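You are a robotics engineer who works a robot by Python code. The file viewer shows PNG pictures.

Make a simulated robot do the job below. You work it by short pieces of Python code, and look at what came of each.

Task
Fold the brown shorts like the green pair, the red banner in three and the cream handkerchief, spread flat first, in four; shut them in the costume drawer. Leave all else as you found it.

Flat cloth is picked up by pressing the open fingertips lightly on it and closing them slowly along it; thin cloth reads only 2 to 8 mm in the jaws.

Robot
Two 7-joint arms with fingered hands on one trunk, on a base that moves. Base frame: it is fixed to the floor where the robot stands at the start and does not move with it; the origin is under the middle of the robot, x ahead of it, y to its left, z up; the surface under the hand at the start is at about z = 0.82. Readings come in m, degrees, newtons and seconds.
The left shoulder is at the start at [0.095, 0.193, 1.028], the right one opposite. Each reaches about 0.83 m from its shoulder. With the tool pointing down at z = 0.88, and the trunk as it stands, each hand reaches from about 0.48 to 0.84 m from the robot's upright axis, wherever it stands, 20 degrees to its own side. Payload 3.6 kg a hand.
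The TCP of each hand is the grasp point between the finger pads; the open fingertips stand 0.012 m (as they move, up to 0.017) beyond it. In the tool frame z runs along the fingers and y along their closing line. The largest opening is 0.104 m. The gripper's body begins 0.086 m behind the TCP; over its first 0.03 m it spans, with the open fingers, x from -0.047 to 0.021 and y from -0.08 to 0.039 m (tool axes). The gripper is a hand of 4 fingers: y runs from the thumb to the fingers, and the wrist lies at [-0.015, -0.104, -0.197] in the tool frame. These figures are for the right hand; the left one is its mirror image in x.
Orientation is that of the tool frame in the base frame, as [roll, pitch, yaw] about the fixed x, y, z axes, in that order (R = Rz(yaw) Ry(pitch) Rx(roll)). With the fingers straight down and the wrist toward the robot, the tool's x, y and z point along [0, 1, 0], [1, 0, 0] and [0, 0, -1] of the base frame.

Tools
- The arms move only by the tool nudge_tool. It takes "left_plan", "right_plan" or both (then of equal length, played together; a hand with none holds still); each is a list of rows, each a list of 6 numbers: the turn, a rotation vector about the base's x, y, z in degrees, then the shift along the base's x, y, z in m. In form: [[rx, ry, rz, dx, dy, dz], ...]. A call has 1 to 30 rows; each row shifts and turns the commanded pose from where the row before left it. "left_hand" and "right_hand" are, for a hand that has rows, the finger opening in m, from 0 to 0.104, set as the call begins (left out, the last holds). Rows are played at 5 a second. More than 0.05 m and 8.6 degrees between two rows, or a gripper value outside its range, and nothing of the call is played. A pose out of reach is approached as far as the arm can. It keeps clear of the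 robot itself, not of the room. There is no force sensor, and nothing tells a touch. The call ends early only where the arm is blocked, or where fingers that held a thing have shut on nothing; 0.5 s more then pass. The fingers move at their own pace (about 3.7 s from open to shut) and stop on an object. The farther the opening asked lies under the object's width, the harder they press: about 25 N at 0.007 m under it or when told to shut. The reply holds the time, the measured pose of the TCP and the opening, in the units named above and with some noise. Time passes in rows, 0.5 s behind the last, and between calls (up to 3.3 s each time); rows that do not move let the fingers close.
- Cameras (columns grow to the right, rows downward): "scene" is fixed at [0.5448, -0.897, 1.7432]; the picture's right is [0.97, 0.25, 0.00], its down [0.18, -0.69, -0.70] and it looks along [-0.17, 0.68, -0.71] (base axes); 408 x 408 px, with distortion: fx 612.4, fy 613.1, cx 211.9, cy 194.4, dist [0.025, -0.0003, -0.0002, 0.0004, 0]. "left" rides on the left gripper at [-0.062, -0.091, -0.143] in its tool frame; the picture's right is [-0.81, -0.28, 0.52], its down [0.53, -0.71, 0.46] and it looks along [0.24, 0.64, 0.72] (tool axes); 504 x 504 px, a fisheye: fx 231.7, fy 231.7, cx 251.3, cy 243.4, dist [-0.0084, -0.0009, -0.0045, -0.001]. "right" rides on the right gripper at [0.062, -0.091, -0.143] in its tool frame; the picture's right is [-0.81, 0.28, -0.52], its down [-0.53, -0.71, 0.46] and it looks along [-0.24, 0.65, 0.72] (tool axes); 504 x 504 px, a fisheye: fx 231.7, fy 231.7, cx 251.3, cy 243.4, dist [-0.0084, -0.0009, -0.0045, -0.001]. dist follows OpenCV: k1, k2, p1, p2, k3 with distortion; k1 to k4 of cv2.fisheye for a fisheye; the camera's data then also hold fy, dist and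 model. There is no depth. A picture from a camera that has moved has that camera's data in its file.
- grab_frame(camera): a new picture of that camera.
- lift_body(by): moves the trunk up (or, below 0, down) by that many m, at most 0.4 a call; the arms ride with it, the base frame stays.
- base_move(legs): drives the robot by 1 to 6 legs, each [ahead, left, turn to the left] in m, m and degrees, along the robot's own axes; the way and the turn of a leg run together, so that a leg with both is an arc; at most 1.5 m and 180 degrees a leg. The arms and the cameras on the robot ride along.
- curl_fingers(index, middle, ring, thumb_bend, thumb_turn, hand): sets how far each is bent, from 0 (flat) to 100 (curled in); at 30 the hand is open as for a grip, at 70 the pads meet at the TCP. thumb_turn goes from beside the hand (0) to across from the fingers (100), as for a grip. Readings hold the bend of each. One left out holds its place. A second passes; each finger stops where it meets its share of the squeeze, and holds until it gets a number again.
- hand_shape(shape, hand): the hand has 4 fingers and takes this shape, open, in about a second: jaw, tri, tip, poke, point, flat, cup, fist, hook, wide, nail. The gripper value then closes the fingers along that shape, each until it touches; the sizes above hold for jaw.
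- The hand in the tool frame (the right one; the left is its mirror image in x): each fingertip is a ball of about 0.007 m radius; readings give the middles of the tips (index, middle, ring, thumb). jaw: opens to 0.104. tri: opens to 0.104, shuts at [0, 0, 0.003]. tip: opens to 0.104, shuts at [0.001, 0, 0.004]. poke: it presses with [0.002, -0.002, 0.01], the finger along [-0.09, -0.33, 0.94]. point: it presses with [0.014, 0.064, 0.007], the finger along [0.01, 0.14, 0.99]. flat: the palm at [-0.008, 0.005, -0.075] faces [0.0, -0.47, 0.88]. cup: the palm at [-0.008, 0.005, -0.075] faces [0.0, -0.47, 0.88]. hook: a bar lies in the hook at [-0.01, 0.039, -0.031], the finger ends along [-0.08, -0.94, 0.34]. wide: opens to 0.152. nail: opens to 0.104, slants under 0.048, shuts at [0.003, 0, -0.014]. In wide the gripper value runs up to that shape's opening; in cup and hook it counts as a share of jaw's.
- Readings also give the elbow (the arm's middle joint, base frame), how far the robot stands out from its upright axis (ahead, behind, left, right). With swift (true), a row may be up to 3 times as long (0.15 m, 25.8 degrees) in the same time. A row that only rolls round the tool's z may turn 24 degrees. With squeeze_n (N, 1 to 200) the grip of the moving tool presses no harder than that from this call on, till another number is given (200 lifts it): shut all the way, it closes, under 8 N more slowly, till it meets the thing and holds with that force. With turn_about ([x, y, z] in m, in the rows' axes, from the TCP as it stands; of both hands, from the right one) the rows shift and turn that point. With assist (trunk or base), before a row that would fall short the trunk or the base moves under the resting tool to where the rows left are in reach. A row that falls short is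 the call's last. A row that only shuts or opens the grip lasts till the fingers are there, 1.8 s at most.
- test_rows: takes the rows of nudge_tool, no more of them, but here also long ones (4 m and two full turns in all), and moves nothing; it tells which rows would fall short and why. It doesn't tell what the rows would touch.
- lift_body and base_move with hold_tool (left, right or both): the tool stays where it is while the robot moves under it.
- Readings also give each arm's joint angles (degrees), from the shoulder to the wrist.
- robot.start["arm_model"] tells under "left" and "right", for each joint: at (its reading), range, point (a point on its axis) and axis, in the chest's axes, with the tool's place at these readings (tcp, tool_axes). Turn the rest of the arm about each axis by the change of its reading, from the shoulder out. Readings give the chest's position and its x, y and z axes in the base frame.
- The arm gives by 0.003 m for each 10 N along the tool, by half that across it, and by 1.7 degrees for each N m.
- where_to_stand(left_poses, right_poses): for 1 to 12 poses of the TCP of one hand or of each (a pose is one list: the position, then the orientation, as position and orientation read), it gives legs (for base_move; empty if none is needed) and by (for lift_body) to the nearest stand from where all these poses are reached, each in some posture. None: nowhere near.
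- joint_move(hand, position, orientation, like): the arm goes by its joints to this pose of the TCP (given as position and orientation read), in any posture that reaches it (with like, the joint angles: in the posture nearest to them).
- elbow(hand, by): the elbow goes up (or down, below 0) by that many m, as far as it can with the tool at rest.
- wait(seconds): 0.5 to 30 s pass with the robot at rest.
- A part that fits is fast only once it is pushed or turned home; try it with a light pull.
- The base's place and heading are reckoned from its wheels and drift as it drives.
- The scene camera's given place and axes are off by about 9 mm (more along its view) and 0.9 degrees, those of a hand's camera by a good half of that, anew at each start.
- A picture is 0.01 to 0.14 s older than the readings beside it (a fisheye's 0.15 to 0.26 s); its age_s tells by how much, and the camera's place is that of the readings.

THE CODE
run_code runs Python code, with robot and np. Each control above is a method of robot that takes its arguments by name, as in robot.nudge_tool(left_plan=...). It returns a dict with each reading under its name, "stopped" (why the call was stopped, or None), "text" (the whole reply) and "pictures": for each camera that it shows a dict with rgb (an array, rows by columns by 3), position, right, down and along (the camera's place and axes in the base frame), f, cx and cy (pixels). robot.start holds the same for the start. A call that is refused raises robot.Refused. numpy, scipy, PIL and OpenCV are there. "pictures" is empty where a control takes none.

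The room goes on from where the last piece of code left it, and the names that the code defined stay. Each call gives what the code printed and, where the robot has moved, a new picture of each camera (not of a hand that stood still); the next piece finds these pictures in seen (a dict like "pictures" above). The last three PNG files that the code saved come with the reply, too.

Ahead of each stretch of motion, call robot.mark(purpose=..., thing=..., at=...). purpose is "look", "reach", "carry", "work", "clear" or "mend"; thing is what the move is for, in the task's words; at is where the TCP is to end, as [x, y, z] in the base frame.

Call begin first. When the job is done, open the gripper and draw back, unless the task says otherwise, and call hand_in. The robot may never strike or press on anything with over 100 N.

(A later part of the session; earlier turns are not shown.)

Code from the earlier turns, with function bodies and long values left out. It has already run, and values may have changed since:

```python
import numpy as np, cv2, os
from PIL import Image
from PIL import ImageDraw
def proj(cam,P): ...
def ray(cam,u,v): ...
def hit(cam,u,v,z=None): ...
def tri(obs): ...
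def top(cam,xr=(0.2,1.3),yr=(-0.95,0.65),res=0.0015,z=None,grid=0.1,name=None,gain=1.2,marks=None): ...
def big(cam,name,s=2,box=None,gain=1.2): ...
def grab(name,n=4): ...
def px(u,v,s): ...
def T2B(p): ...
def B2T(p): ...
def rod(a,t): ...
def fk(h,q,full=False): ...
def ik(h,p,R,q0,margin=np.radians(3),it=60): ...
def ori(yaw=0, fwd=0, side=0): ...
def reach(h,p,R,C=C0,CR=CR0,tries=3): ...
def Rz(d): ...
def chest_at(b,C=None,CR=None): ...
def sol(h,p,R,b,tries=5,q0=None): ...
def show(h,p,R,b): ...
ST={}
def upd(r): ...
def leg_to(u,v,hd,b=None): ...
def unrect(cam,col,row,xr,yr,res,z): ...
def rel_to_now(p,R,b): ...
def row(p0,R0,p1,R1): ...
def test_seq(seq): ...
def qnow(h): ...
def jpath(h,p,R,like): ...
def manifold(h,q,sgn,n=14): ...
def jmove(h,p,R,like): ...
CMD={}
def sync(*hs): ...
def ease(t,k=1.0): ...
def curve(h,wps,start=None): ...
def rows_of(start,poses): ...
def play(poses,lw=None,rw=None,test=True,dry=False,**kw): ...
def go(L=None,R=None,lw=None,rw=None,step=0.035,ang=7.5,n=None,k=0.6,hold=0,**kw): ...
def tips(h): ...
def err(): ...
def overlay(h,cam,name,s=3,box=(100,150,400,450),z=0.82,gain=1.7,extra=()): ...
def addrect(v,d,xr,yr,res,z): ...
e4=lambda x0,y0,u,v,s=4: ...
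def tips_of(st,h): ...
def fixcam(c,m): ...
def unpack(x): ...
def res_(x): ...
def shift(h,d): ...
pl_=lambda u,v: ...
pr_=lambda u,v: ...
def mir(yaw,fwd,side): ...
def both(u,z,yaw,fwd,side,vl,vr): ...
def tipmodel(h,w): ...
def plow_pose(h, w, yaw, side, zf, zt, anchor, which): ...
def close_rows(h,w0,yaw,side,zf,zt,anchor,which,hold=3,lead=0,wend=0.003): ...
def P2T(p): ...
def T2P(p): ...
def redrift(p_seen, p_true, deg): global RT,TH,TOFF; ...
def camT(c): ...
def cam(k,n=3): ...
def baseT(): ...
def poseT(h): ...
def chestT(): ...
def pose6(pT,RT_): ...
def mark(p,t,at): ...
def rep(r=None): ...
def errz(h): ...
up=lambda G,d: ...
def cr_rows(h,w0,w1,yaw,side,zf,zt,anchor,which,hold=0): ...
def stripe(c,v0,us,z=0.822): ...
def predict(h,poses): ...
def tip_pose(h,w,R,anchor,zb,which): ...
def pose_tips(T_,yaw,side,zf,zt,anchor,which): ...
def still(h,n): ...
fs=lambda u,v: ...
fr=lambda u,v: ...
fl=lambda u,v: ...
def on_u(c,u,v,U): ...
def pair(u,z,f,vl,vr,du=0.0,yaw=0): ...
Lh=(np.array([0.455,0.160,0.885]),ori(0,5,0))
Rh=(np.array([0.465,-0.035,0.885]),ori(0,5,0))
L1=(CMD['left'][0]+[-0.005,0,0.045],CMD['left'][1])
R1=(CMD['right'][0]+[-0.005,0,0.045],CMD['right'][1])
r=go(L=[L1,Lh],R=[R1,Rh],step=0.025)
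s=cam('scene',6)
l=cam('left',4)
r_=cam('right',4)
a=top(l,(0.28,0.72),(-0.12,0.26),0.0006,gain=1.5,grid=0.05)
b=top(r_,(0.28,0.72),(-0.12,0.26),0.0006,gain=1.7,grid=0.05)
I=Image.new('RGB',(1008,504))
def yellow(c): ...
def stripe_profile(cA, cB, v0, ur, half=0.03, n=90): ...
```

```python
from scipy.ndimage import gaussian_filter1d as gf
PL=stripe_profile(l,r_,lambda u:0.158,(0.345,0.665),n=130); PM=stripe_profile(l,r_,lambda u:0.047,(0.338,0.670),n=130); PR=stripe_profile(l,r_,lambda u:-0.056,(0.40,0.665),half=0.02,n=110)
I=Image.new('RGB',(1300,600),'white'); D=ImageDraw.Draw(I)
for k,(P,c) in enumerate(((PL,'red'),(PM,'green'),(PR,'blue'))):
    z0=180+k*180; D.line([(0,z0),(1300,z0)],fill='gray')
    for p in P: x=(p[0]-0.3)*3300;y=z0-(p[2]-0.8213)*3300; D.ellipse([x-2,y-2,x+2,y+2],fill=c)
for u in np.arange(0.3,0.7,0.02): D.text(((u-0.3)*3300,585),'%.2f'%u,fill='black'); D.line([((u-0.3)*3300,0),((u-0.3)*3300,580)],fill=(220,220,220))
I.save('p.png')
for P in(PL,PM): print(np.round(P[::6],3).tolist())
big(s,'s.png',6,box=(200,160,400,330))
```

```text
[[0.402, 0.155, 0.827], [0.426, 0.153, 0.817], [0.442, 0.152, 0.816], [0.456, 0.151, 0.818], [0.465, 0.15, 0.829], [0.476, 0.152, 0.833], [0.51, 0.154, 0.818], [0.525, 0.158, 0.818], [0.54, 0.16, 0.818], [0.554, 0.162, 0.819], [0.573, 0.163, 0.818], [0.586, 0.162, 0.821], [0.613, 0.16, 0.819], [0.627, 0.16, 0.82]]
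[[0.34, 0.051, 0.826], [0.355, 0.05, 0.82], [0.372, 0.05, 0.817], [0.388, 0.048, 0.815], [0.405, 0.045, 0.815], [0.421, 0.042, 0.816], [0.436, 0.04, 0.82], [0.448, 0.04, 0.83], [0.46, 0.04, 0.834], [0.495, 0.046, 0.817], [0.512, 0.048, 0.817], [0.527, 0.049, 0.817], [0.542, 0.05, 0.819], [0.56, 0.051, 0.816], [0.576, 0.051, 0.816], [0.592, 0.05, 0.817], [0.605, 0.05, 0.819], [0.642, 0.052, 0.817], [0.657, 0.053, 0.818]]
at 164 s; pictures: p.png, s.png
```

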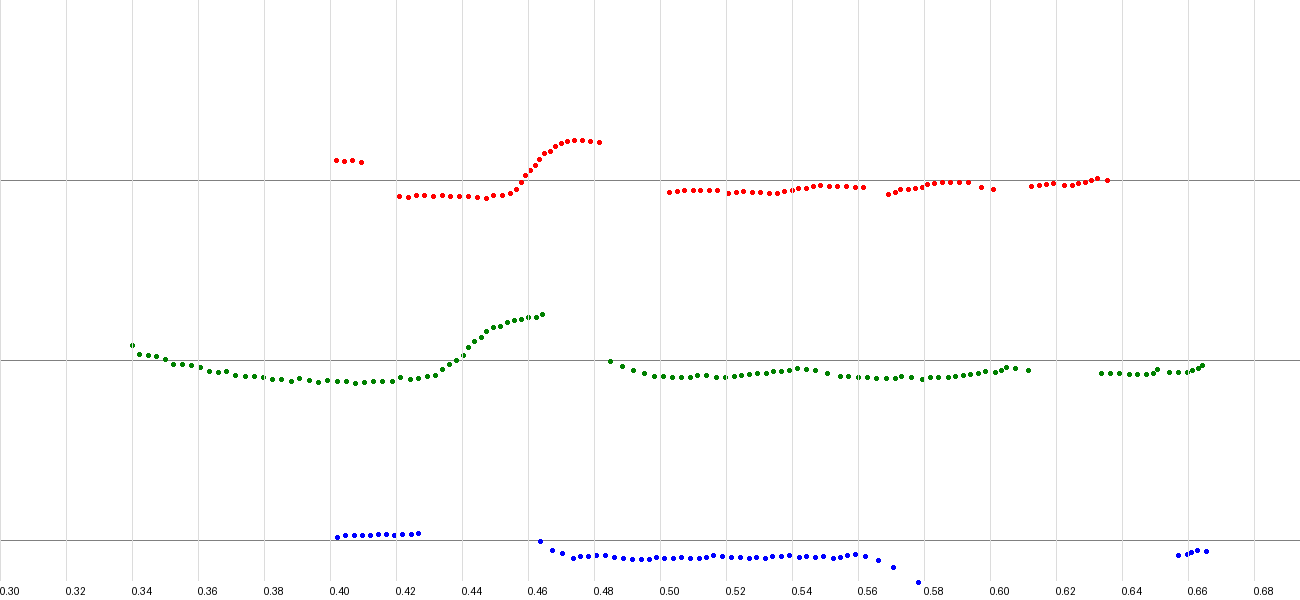

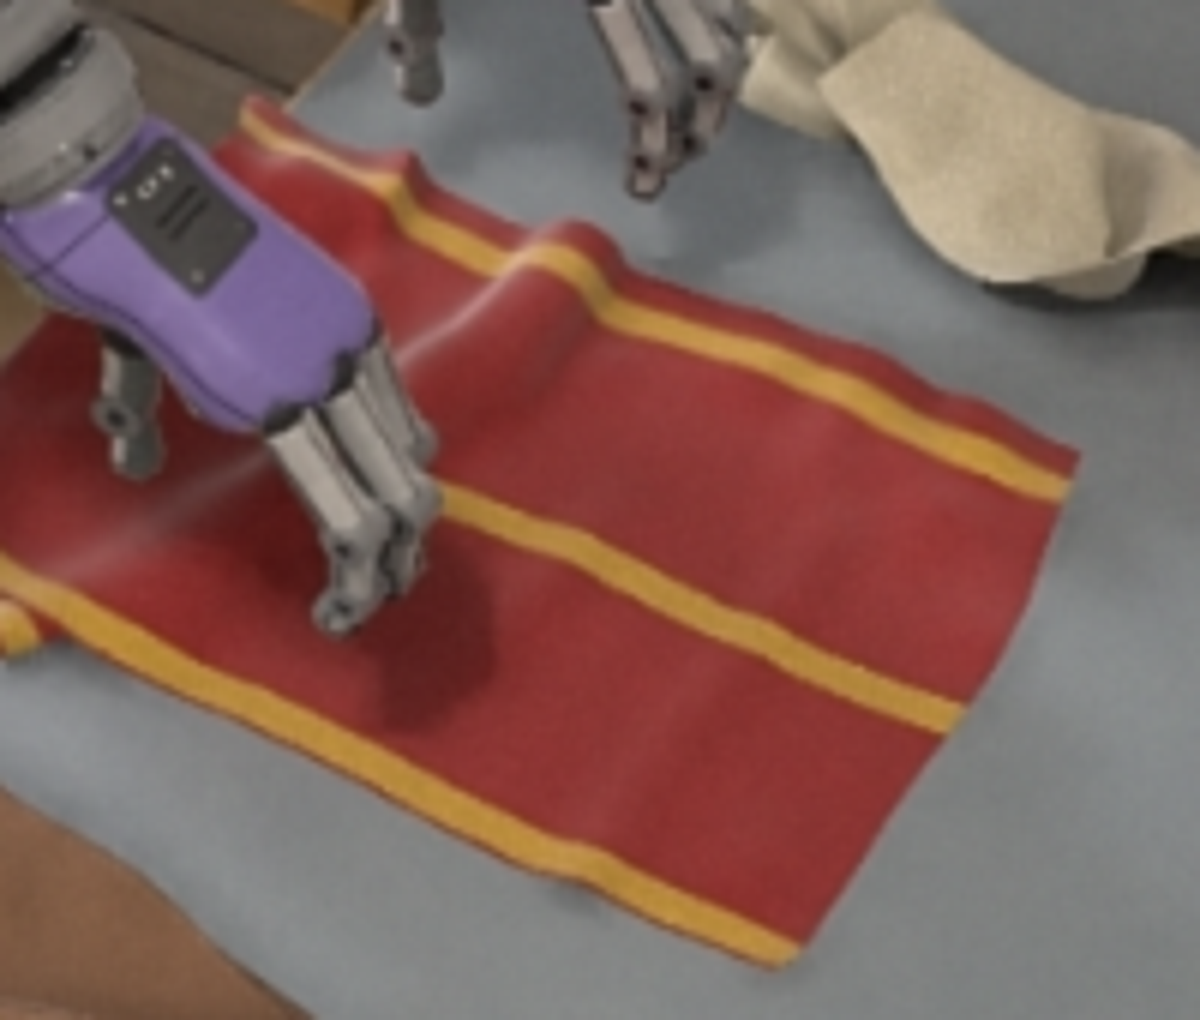

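```python
wl,wr=0.055,0.062
pl,Rl,f1=plow_pose('left',wl,0,0,0.8207,0.8207,(0.454,0.156),3); pr,Rr,f2=plow_pose('right',wr,0,0,0.8207,0.8207,(0.453,-0.047),3)
GL=(pl,Rl);GR=(pr,Rr); print(pl,f1,pr,f2)
mark('reach','red banner',pr)
r=go(L=[up(GL,0.025),up(GL,0.004)],R=[up(GR,0.025),up(GR,0.004)],lw=wl,rw=wr,step=0.02)
r=play({'left':[up(GL,0.002),GL],'right':[up(GR,0.002),GR]})
rep(r); print(errz('left'),errz('right')); print(np.round(tips('left'),4),np.round(tips('right'),4))
l=cam('left',3); r_=cam('right',3)
overlay('left',l,'a.png',z=None,box=(130,150,430,450)); overlay('right',r_,'b.png',z=None,box=(80,150,380,450))
```

```text
[0.48944224 0.156      0.8313191 ] 1.0 [ 0.4919417  -0.047       0.83138019] 1.0
t 166.2 base [-0.161 -0.025  0.4  ] chest [-0.082 -0.027  1.039] bow 36.5
left [0.489  0.1559 0.8326] z [ 0.02 -0.   -1.  ] y [ 1.   -0.    0.02] w 0.0549 q [129.1, 45.6, -93.6, 95.1, 60.8, -64.3, 56.7] elb [0.17 0.37 1.04]
right [ 0.4917 -0.0465  0.833 ] z [ 0.02  0.   -1.  ] y [1.   0.   0.02] w 0.0624 q [127.7, 22.7, -91.6, 87.3, 55.6, -73.9, 70.4] elb [ 0.24 -0.31  1.03]
0.0012808964860072658 0.0016198130634766938
[[0.5241 0.1498 0.8301]
 [0.5235 0.1664 0.8293]
 [0.5248 0.1832 0.8332]
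 [0.4542 0.1558 0.8287]] [[ 0.5302 -0.0408  0.8296]
 [ 0.5304 -0.0575  0.8297]
 [ 0.5306 -0.0734  0.8334]
 [ 0.4531 -0.0473  0.8292]]
at 166 s; pictures: scene, right, left, a.png, b.png
```

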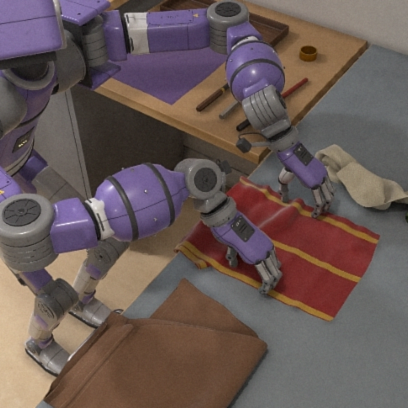

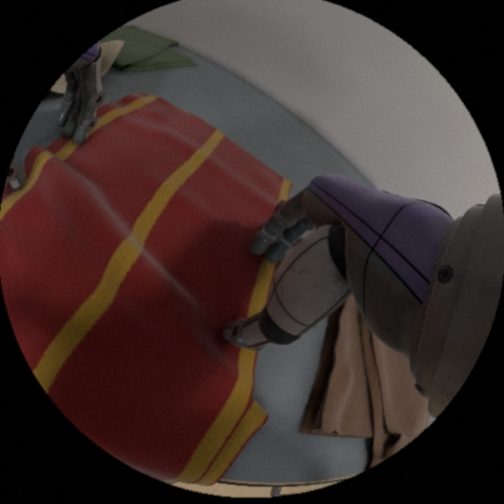

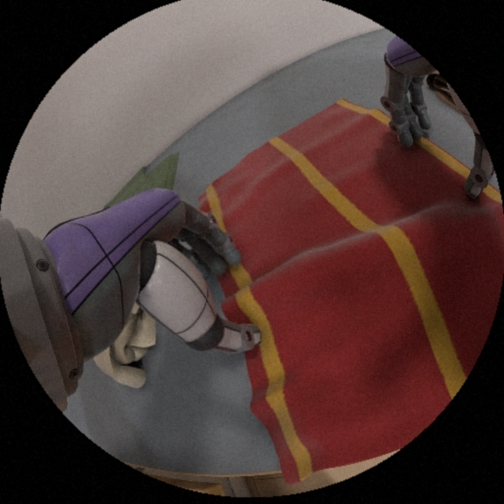

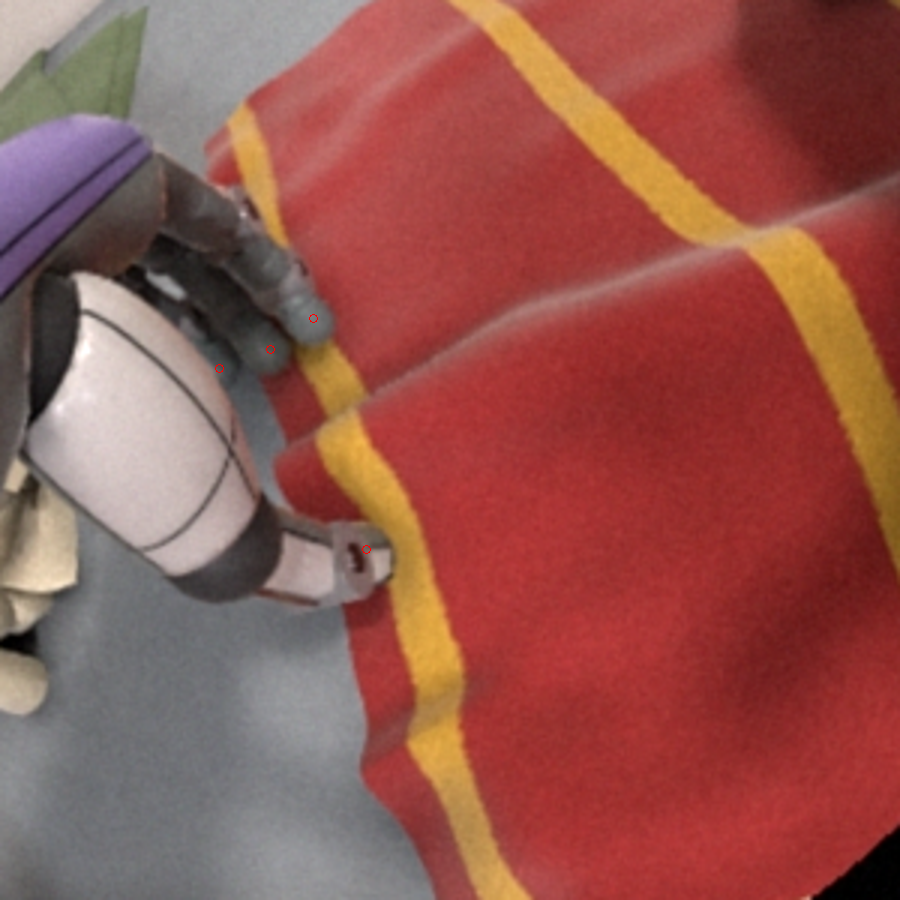

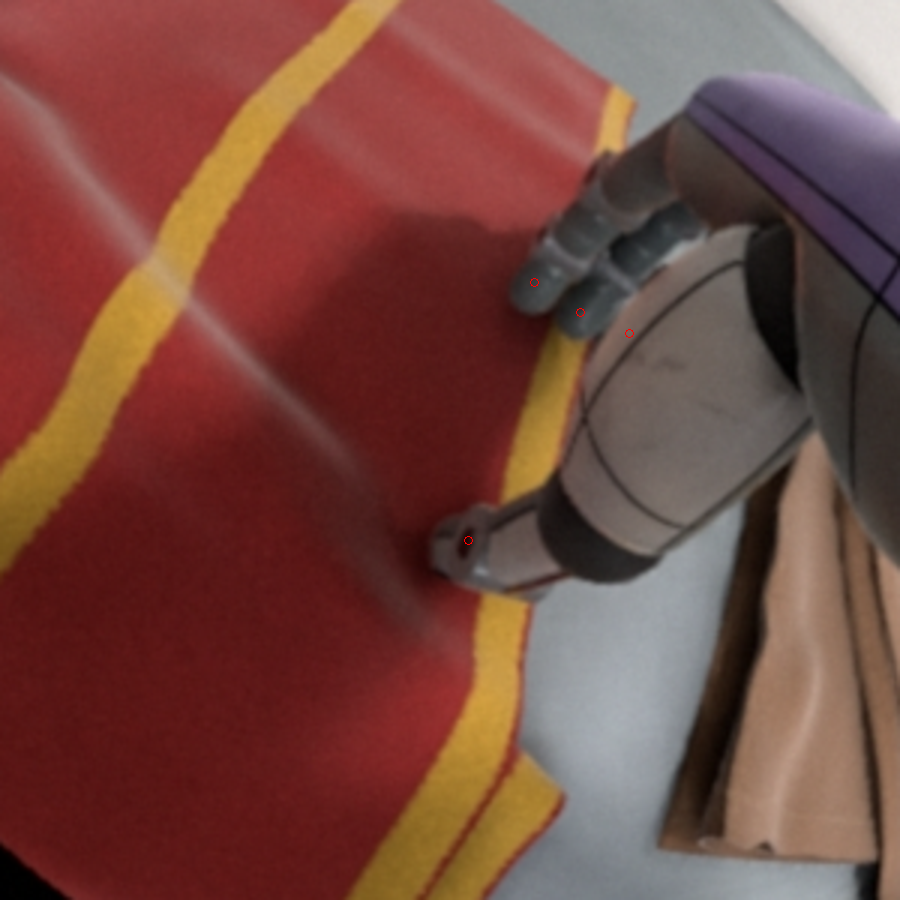

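```python
mark('work','red banner',pr)
r=play({'left':still('left',2)},lw=0.0)
r=play({'left':still('left',10),'right':still('right',10)},lw=0.0,rw=0.0)
rep(r); print(errz('left'),errz('right'))
s=cam('scene',6); l=cam('left',3); r_=cam('right',3)
big(s,'s.png',5,box=(170,150,400,340))
big(l,'a.png',3,box=(130,100,480,450),gain=1.6); big(r_,'b.png',3,box=(30,100,380,450),gain=1.8)
```

```text
t 174.0 base [-0.161 -0.025  0.4  ] chest [-0.082 -0.027  1.039] bow 36.5
left [0.4894 0.1559 0.833 ] z [ 0.02 -0.   -1.  ] y [ 1.   -0.    0.02] w 0.0 q [129.1, 45.6, -93.6, 95.0, 60.8, -64.3, 56.6] elb [0.17 0.37 1.04]
right [ 0.4911 -0.046   0.8329] z [ 0.02  0.   -1.  ] y [1.   0.   0.02] w 0.0 q [127.6, 22.6, -91.5, 87.3, 55.6, -73.9, 70.5] elb [ 0.24 -0.31  1.03]
0.0016808964860072217 0.0015198130634767049
at 174 s; pictures: scene, right, left, s.png, a.png, b.png
```

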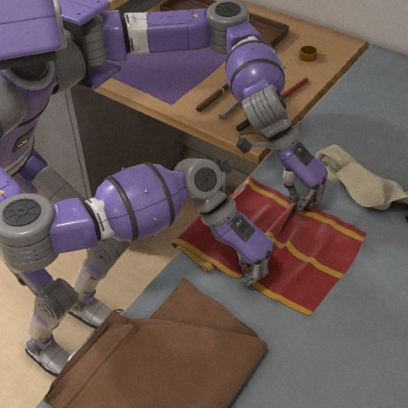

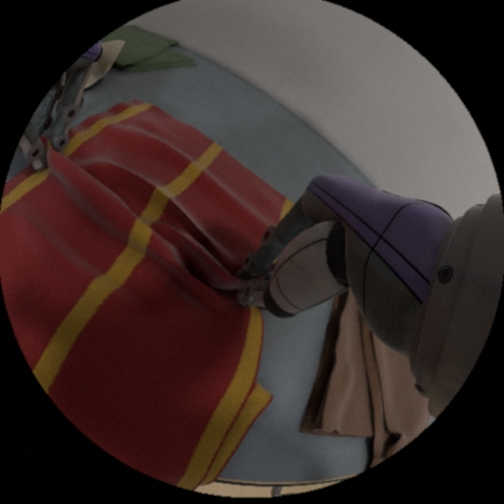

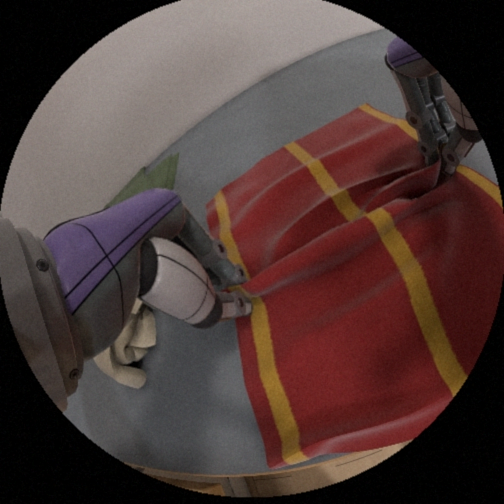

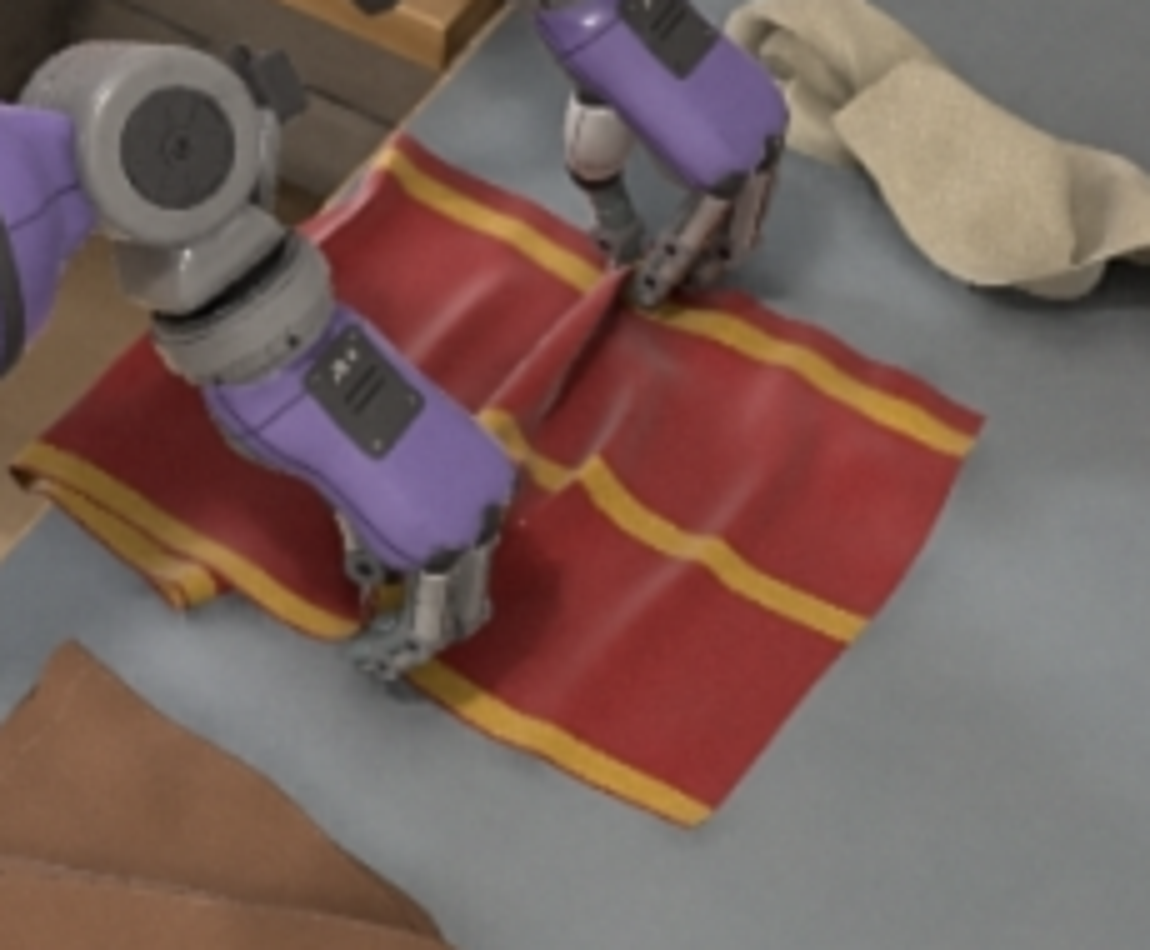

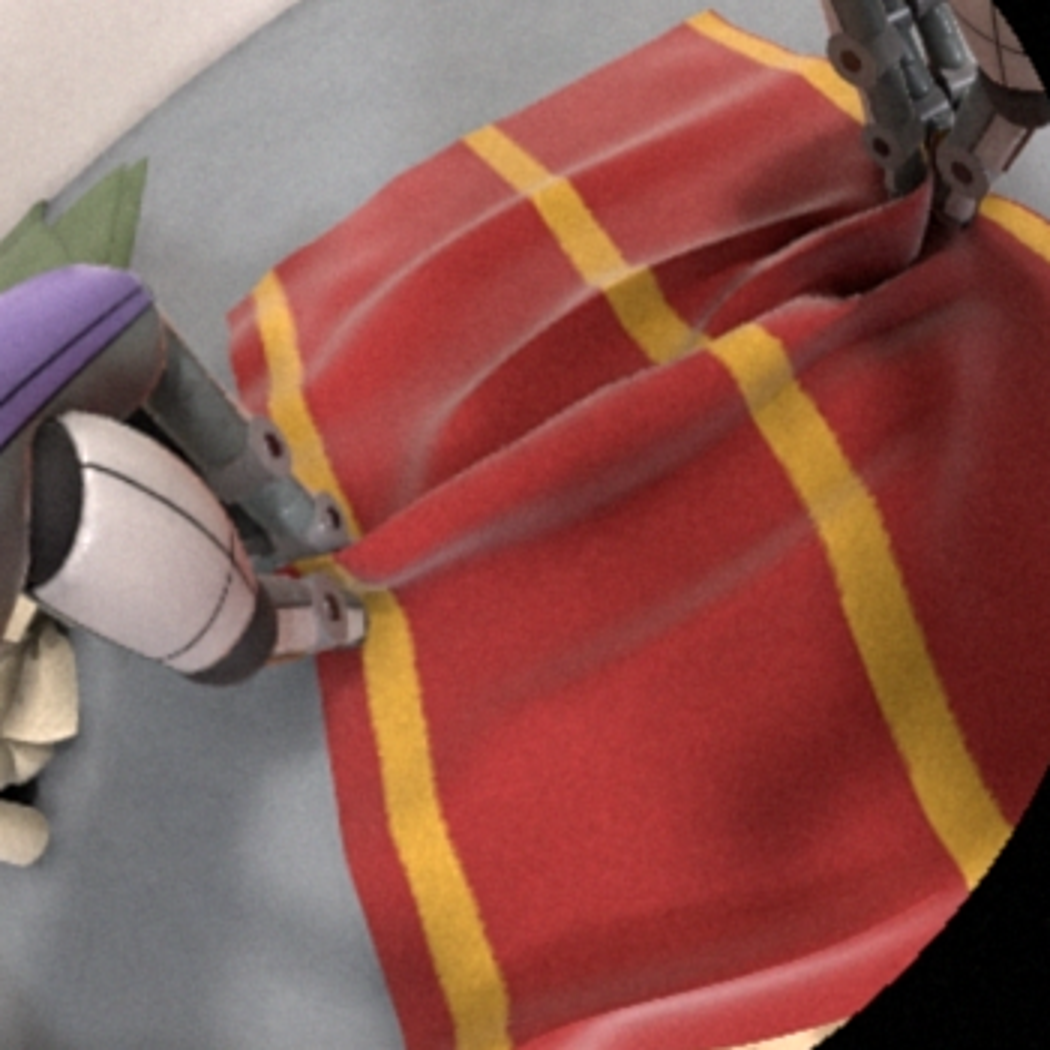

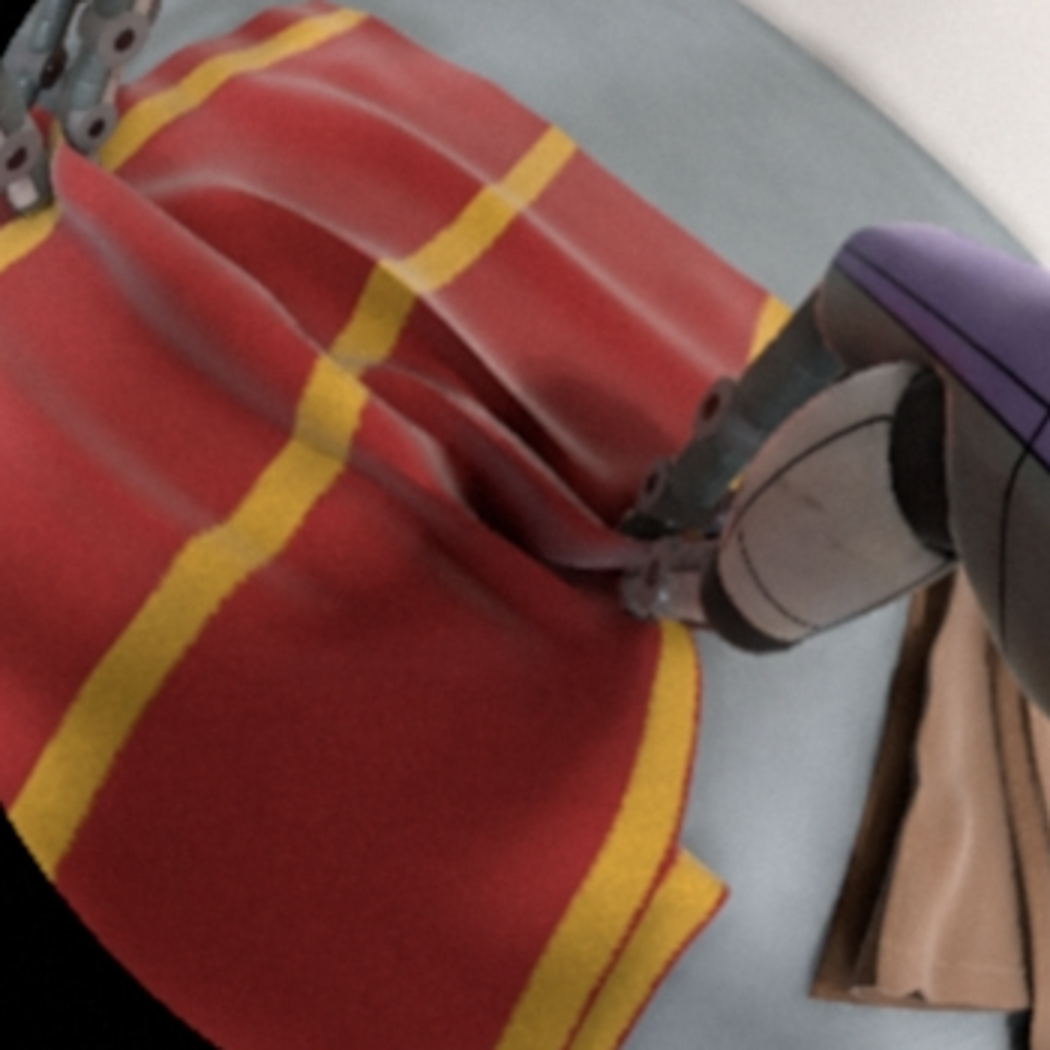

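```python
VL,VR=0.157,-0.048
A1=pair(0.485,0.88,4,VL,VR); A2=pair(0.465,0.98,16,VL,VR); A3=pair(0.44,1.10,30,VL,VR); A4=pair(0.42,1.22,45,VL,VR)
go(L=[A1[0],A2[0],A3[0],A4[0]],R=[A1[1],A2[1],A3[1],A4[1]],dry=True)
print(predict('left',[A1[0],A2[0],A3[0],A4[0]]),predict('right',[A1[1],A2[1],A3[1],A4[1]]))
mark('work','red banner',A4[1][0])
r=go(L=[A1[0],A2[0]],R=[A1[1],A2[1]],step=0.022)
rep(r)
s=cam('scene',4); l=cam('left',2); r_=cam('right',2)
big(s,'s.png',4,box=(130,80,408,340))
I=Image.new('RGB',(1008,504)); I.paste(Image.fromarray(np.clip(l['rgb']*1.4,0,255).astype(np.uint8)),(0,0)); I.paste(Image.fromarray(np.clip(r_['rgb']*1.6,0,255).astype(np.uint8)),(504,0)); I.resize((1612,806),Image.BICUBIC).save('lr.png')
```

```text
N 16
TEST: every row is in reach
left fingertips at the last pose, as now bent (base frame): [[0.45, -0.015, 1.218], [0.456, 0.0, 1.217], [0.46, 0.018, 1.22], [0.444, -0.005, 1.21]]
right fingertips at the last pose, as now bent (base frame): [[0.382, -0.193, 1.218], [0.373, -0.21, 1.218], [0.366, -0.224, 1.22], [0.372, -0.197, 1.211]]
(np.float64(0.988), np.float64(0.994), array([159.,  54., -77., 114.,  53., -76.,  61.])) (np.float64(0.989), np.float64(0.995), array([161.,  27., -79., 107.,  46., -90.,  75.]))
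t 176.5 base [-0.161 -0.025  0.4  ] chest [-0.082 -0.027  1.04 ] bow 36.5
left [0.4646 0.1574 0.9798] z [ 0.28  0.   -0.96] y [ 0.96 -0.    0.28] w 0.0 q [140.4, 52.5, -86.6, 109.8, 57.6, -72.5, 61.2] elb [0.14 0.4  1.08]
right [ 0.4652 -0.0477  0.9796] z [ 0.28  0.   -0.96] y [ 0.96 -0.    0.28] w 0.0 q [139.6, 27.2, -85.7, 102.5, 52.4, -84.2, 76.3] elb [ 0.22 -0.33  1.1 ]
at 176 s; pictures: scene, right, left, s.png, lr.png
```

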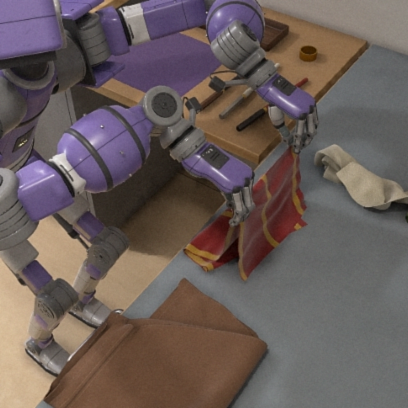

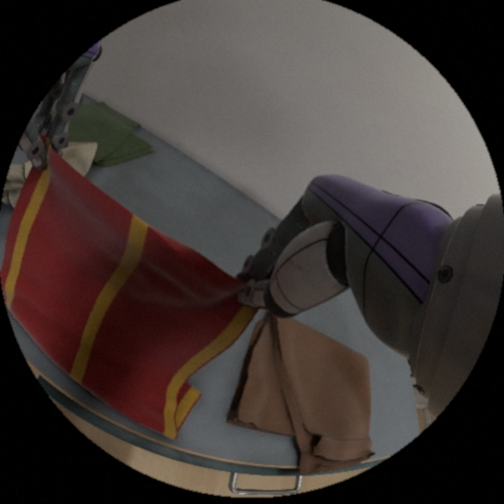

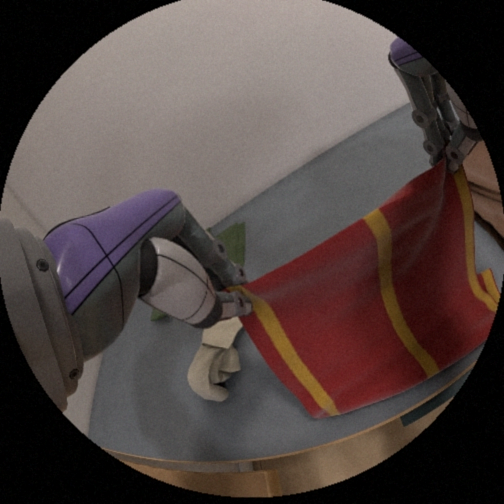

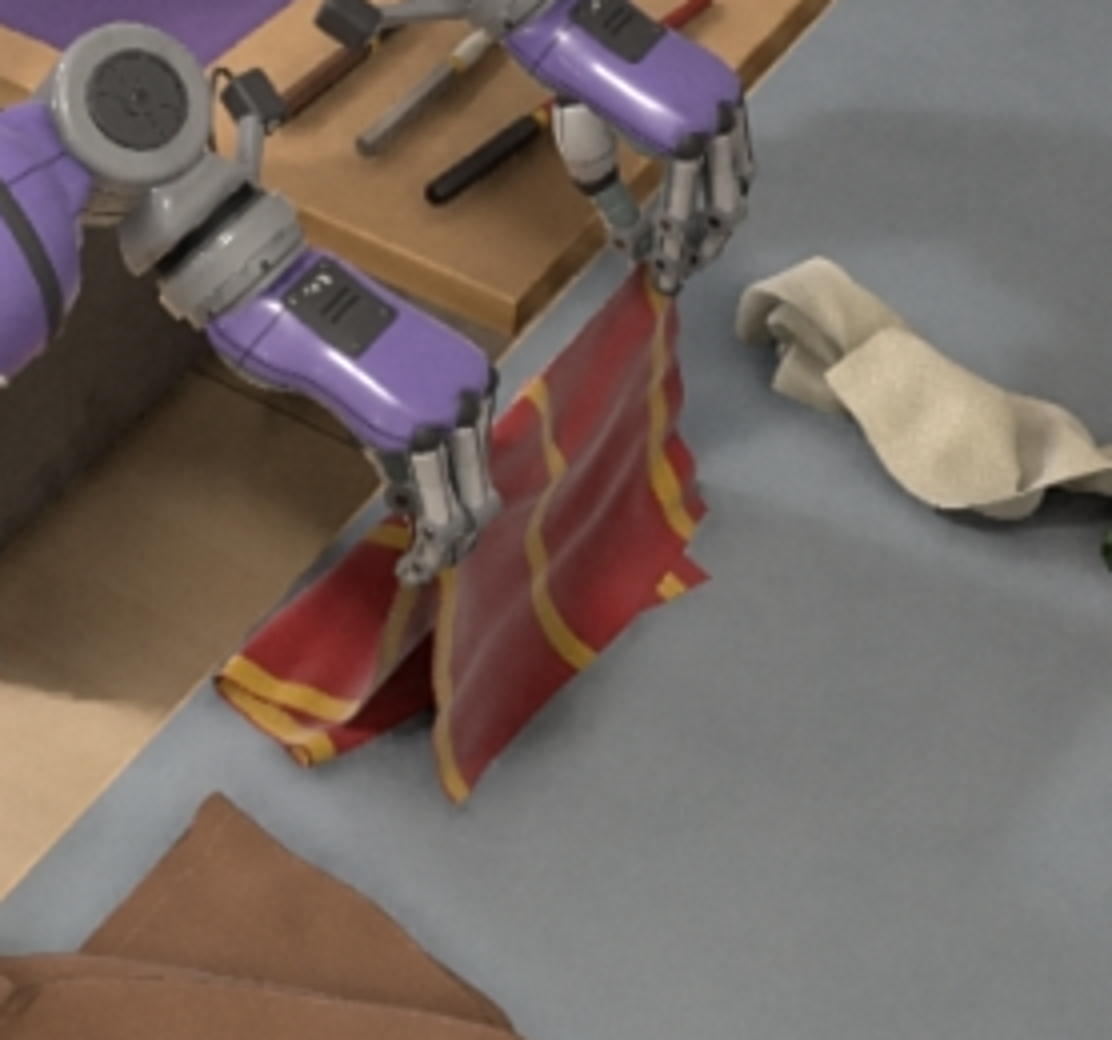

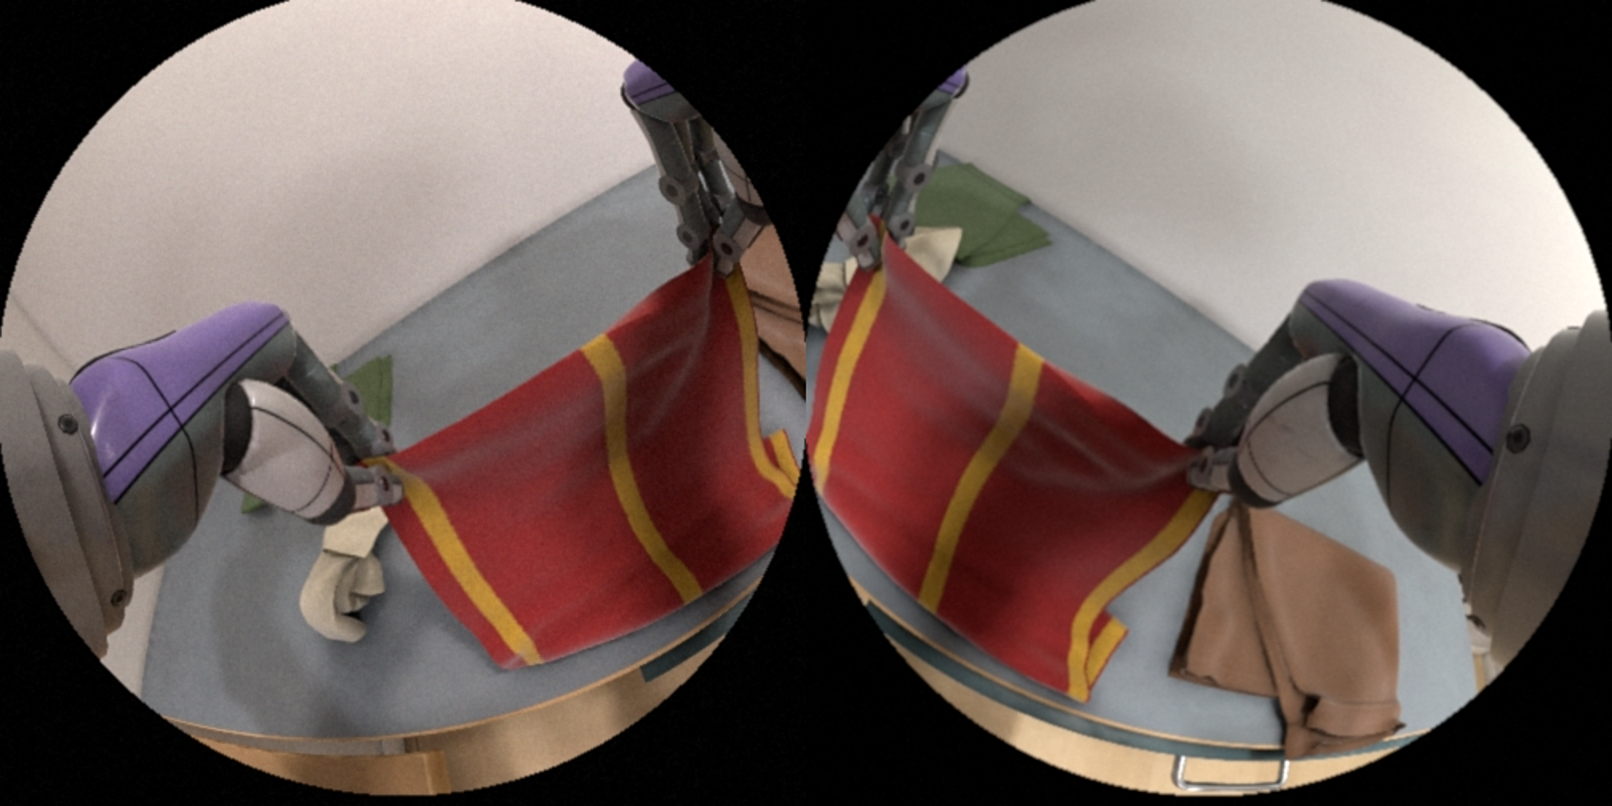

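```python
r=go(L=[A3[0],A4[0]],R=[A3[1],A4[1]],step=0.025)
rep(r)
s=cam('scene',4); l=cam('left',2); r_=cam('right',2)
big(s,'s.png',3.4,box=(100,0,408,320))
I=Image.new('RGB',(1008,504)); I.paste(Image.fromarray(np.clip(l['rgb']*1.4,0,255).astype(np.uint8)),(0,0)); I.paste(Image.fromarray(np.clip(r_['rgb']*1.6,0,255).astype(np.uint8)),(504,0)); I.resize((1612,806),Image.BICUBIC).save('lr.png')
```

```text
t 180.7 base [-0.161 -0.025  0.4  ] chest [-0.082 -0.027  1.04 ] bow 36.5
left [0.4194 0.1568 1.22  ] z [ 0.71 -0.01 -0.71] y [0.71 0.   0.71] w 0.0 q [152.4, 52.8, -68.3, 114.3, 50.9, -79.9, 58.5] elb [0.12 0.4  1.13]
right [ 0.4198 -0.0479  1.2194] z [ 0.7   0.   -0.71] y [ 0.71 -0.    0.7 ] w 0.0 q [134.4, 14.3, -46.0, 106.7, 22.2, -107.1, 50.6] elb [ 0.24 -0.27  1.09]
at 182 s; pictures: scene, right, left, s.png, lr.png
```

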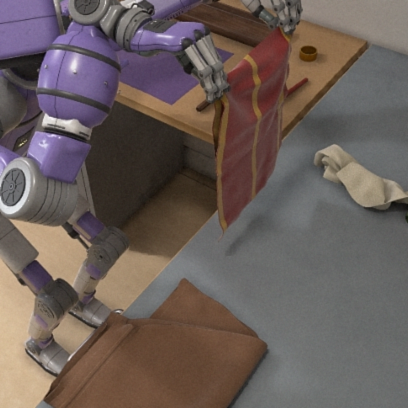

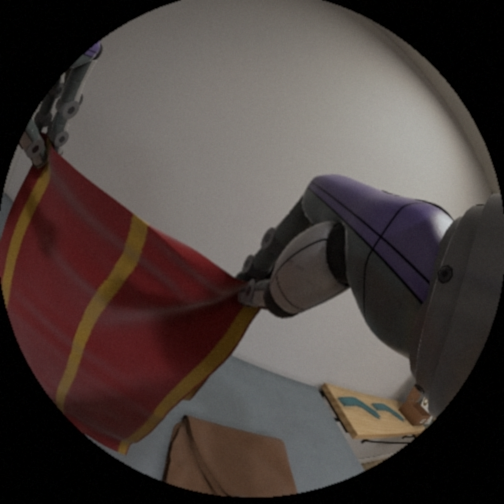

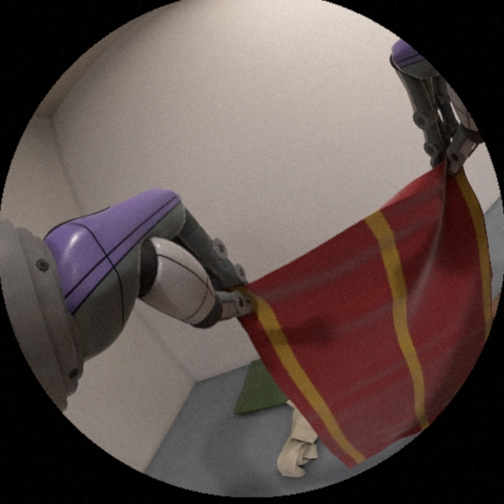

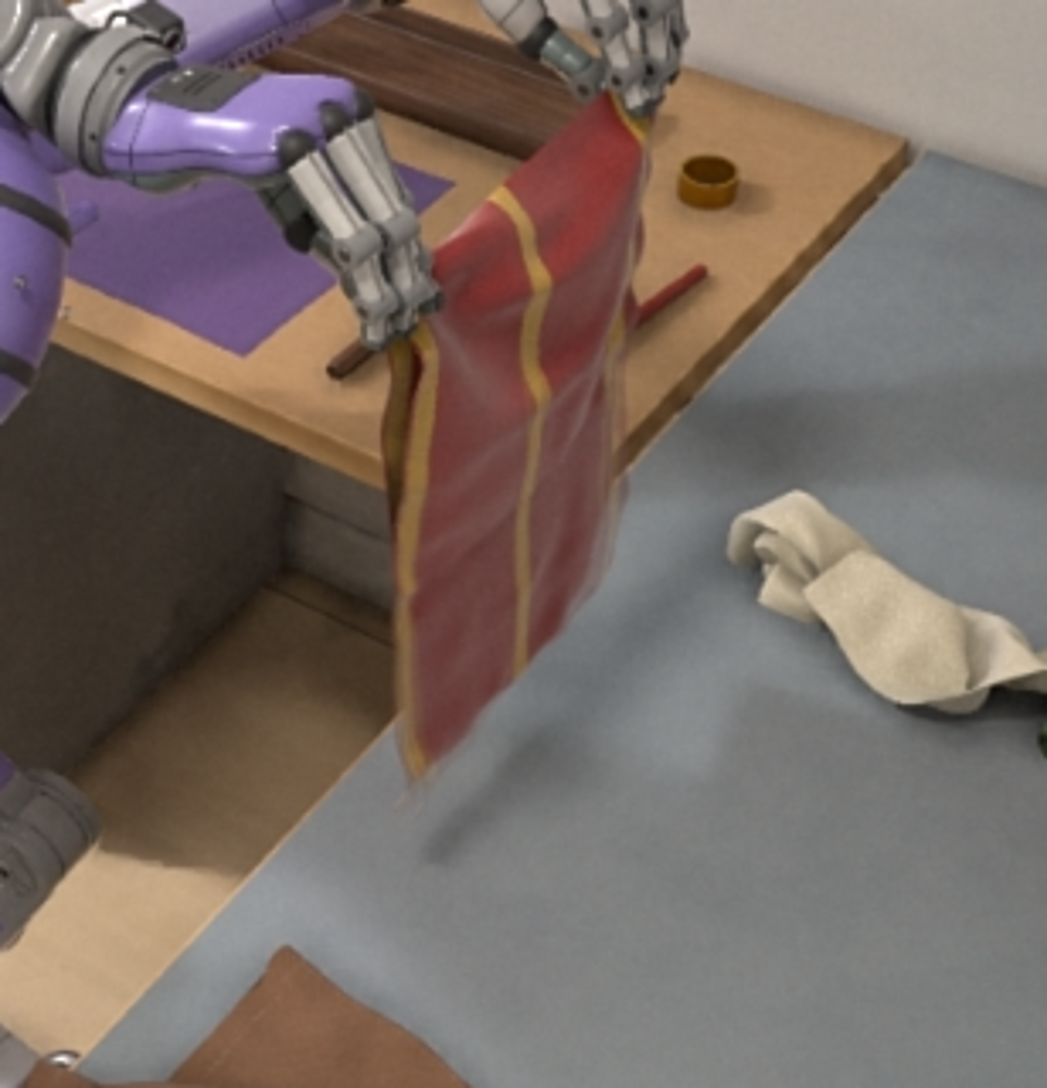

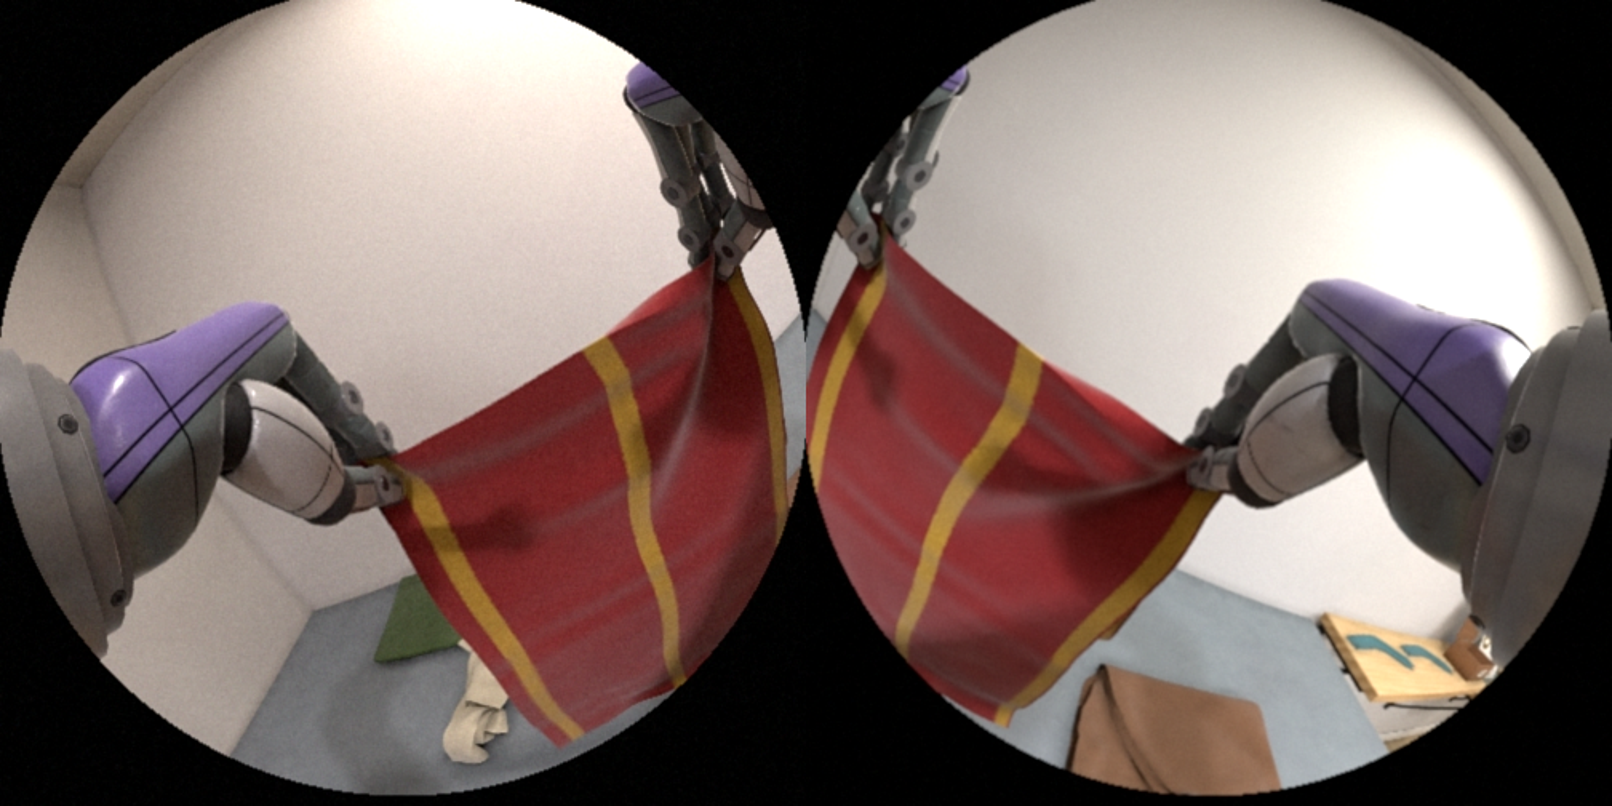

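```python
s=cam('scene',4); l=cam('left',2); r_=cam('right',2)
ex=[]
I=Image.fromarray(np.clip(s['rgb']*1.3,0,255).astype(np.uint8)).crop((170,0,330,280)).resize((640,1120),Image.BICUBIC); D=ImageDraw.Draw(I)
for v,c in((-0.065,'cyan'),(0.18,'lime')):
    for z in np.arange(0.82,1.23,0.04):
        a=(proj(s,[0.415,v,z])+0.5-[170,0])*4; D.ellipse([a[0]-2,a[1]-2,a[0]+2,a[1]+2],outline=c); D.text((a[0]+4,a[1]-4),'%.2f'%z,fill=c)
I.save('s.png')
big(l,'a.png',4,box=(250,330,504,504),gain=1.7); big(r_,'b.png',4,box=(0,330,254,504),gain=1.9)
print(np.round(s['position'],3), ST['time_s'])
```

```text
[ 0.822 -0.663  1.751] 180.7
at 182 s; pictures: s.png, a.png, b.png
```

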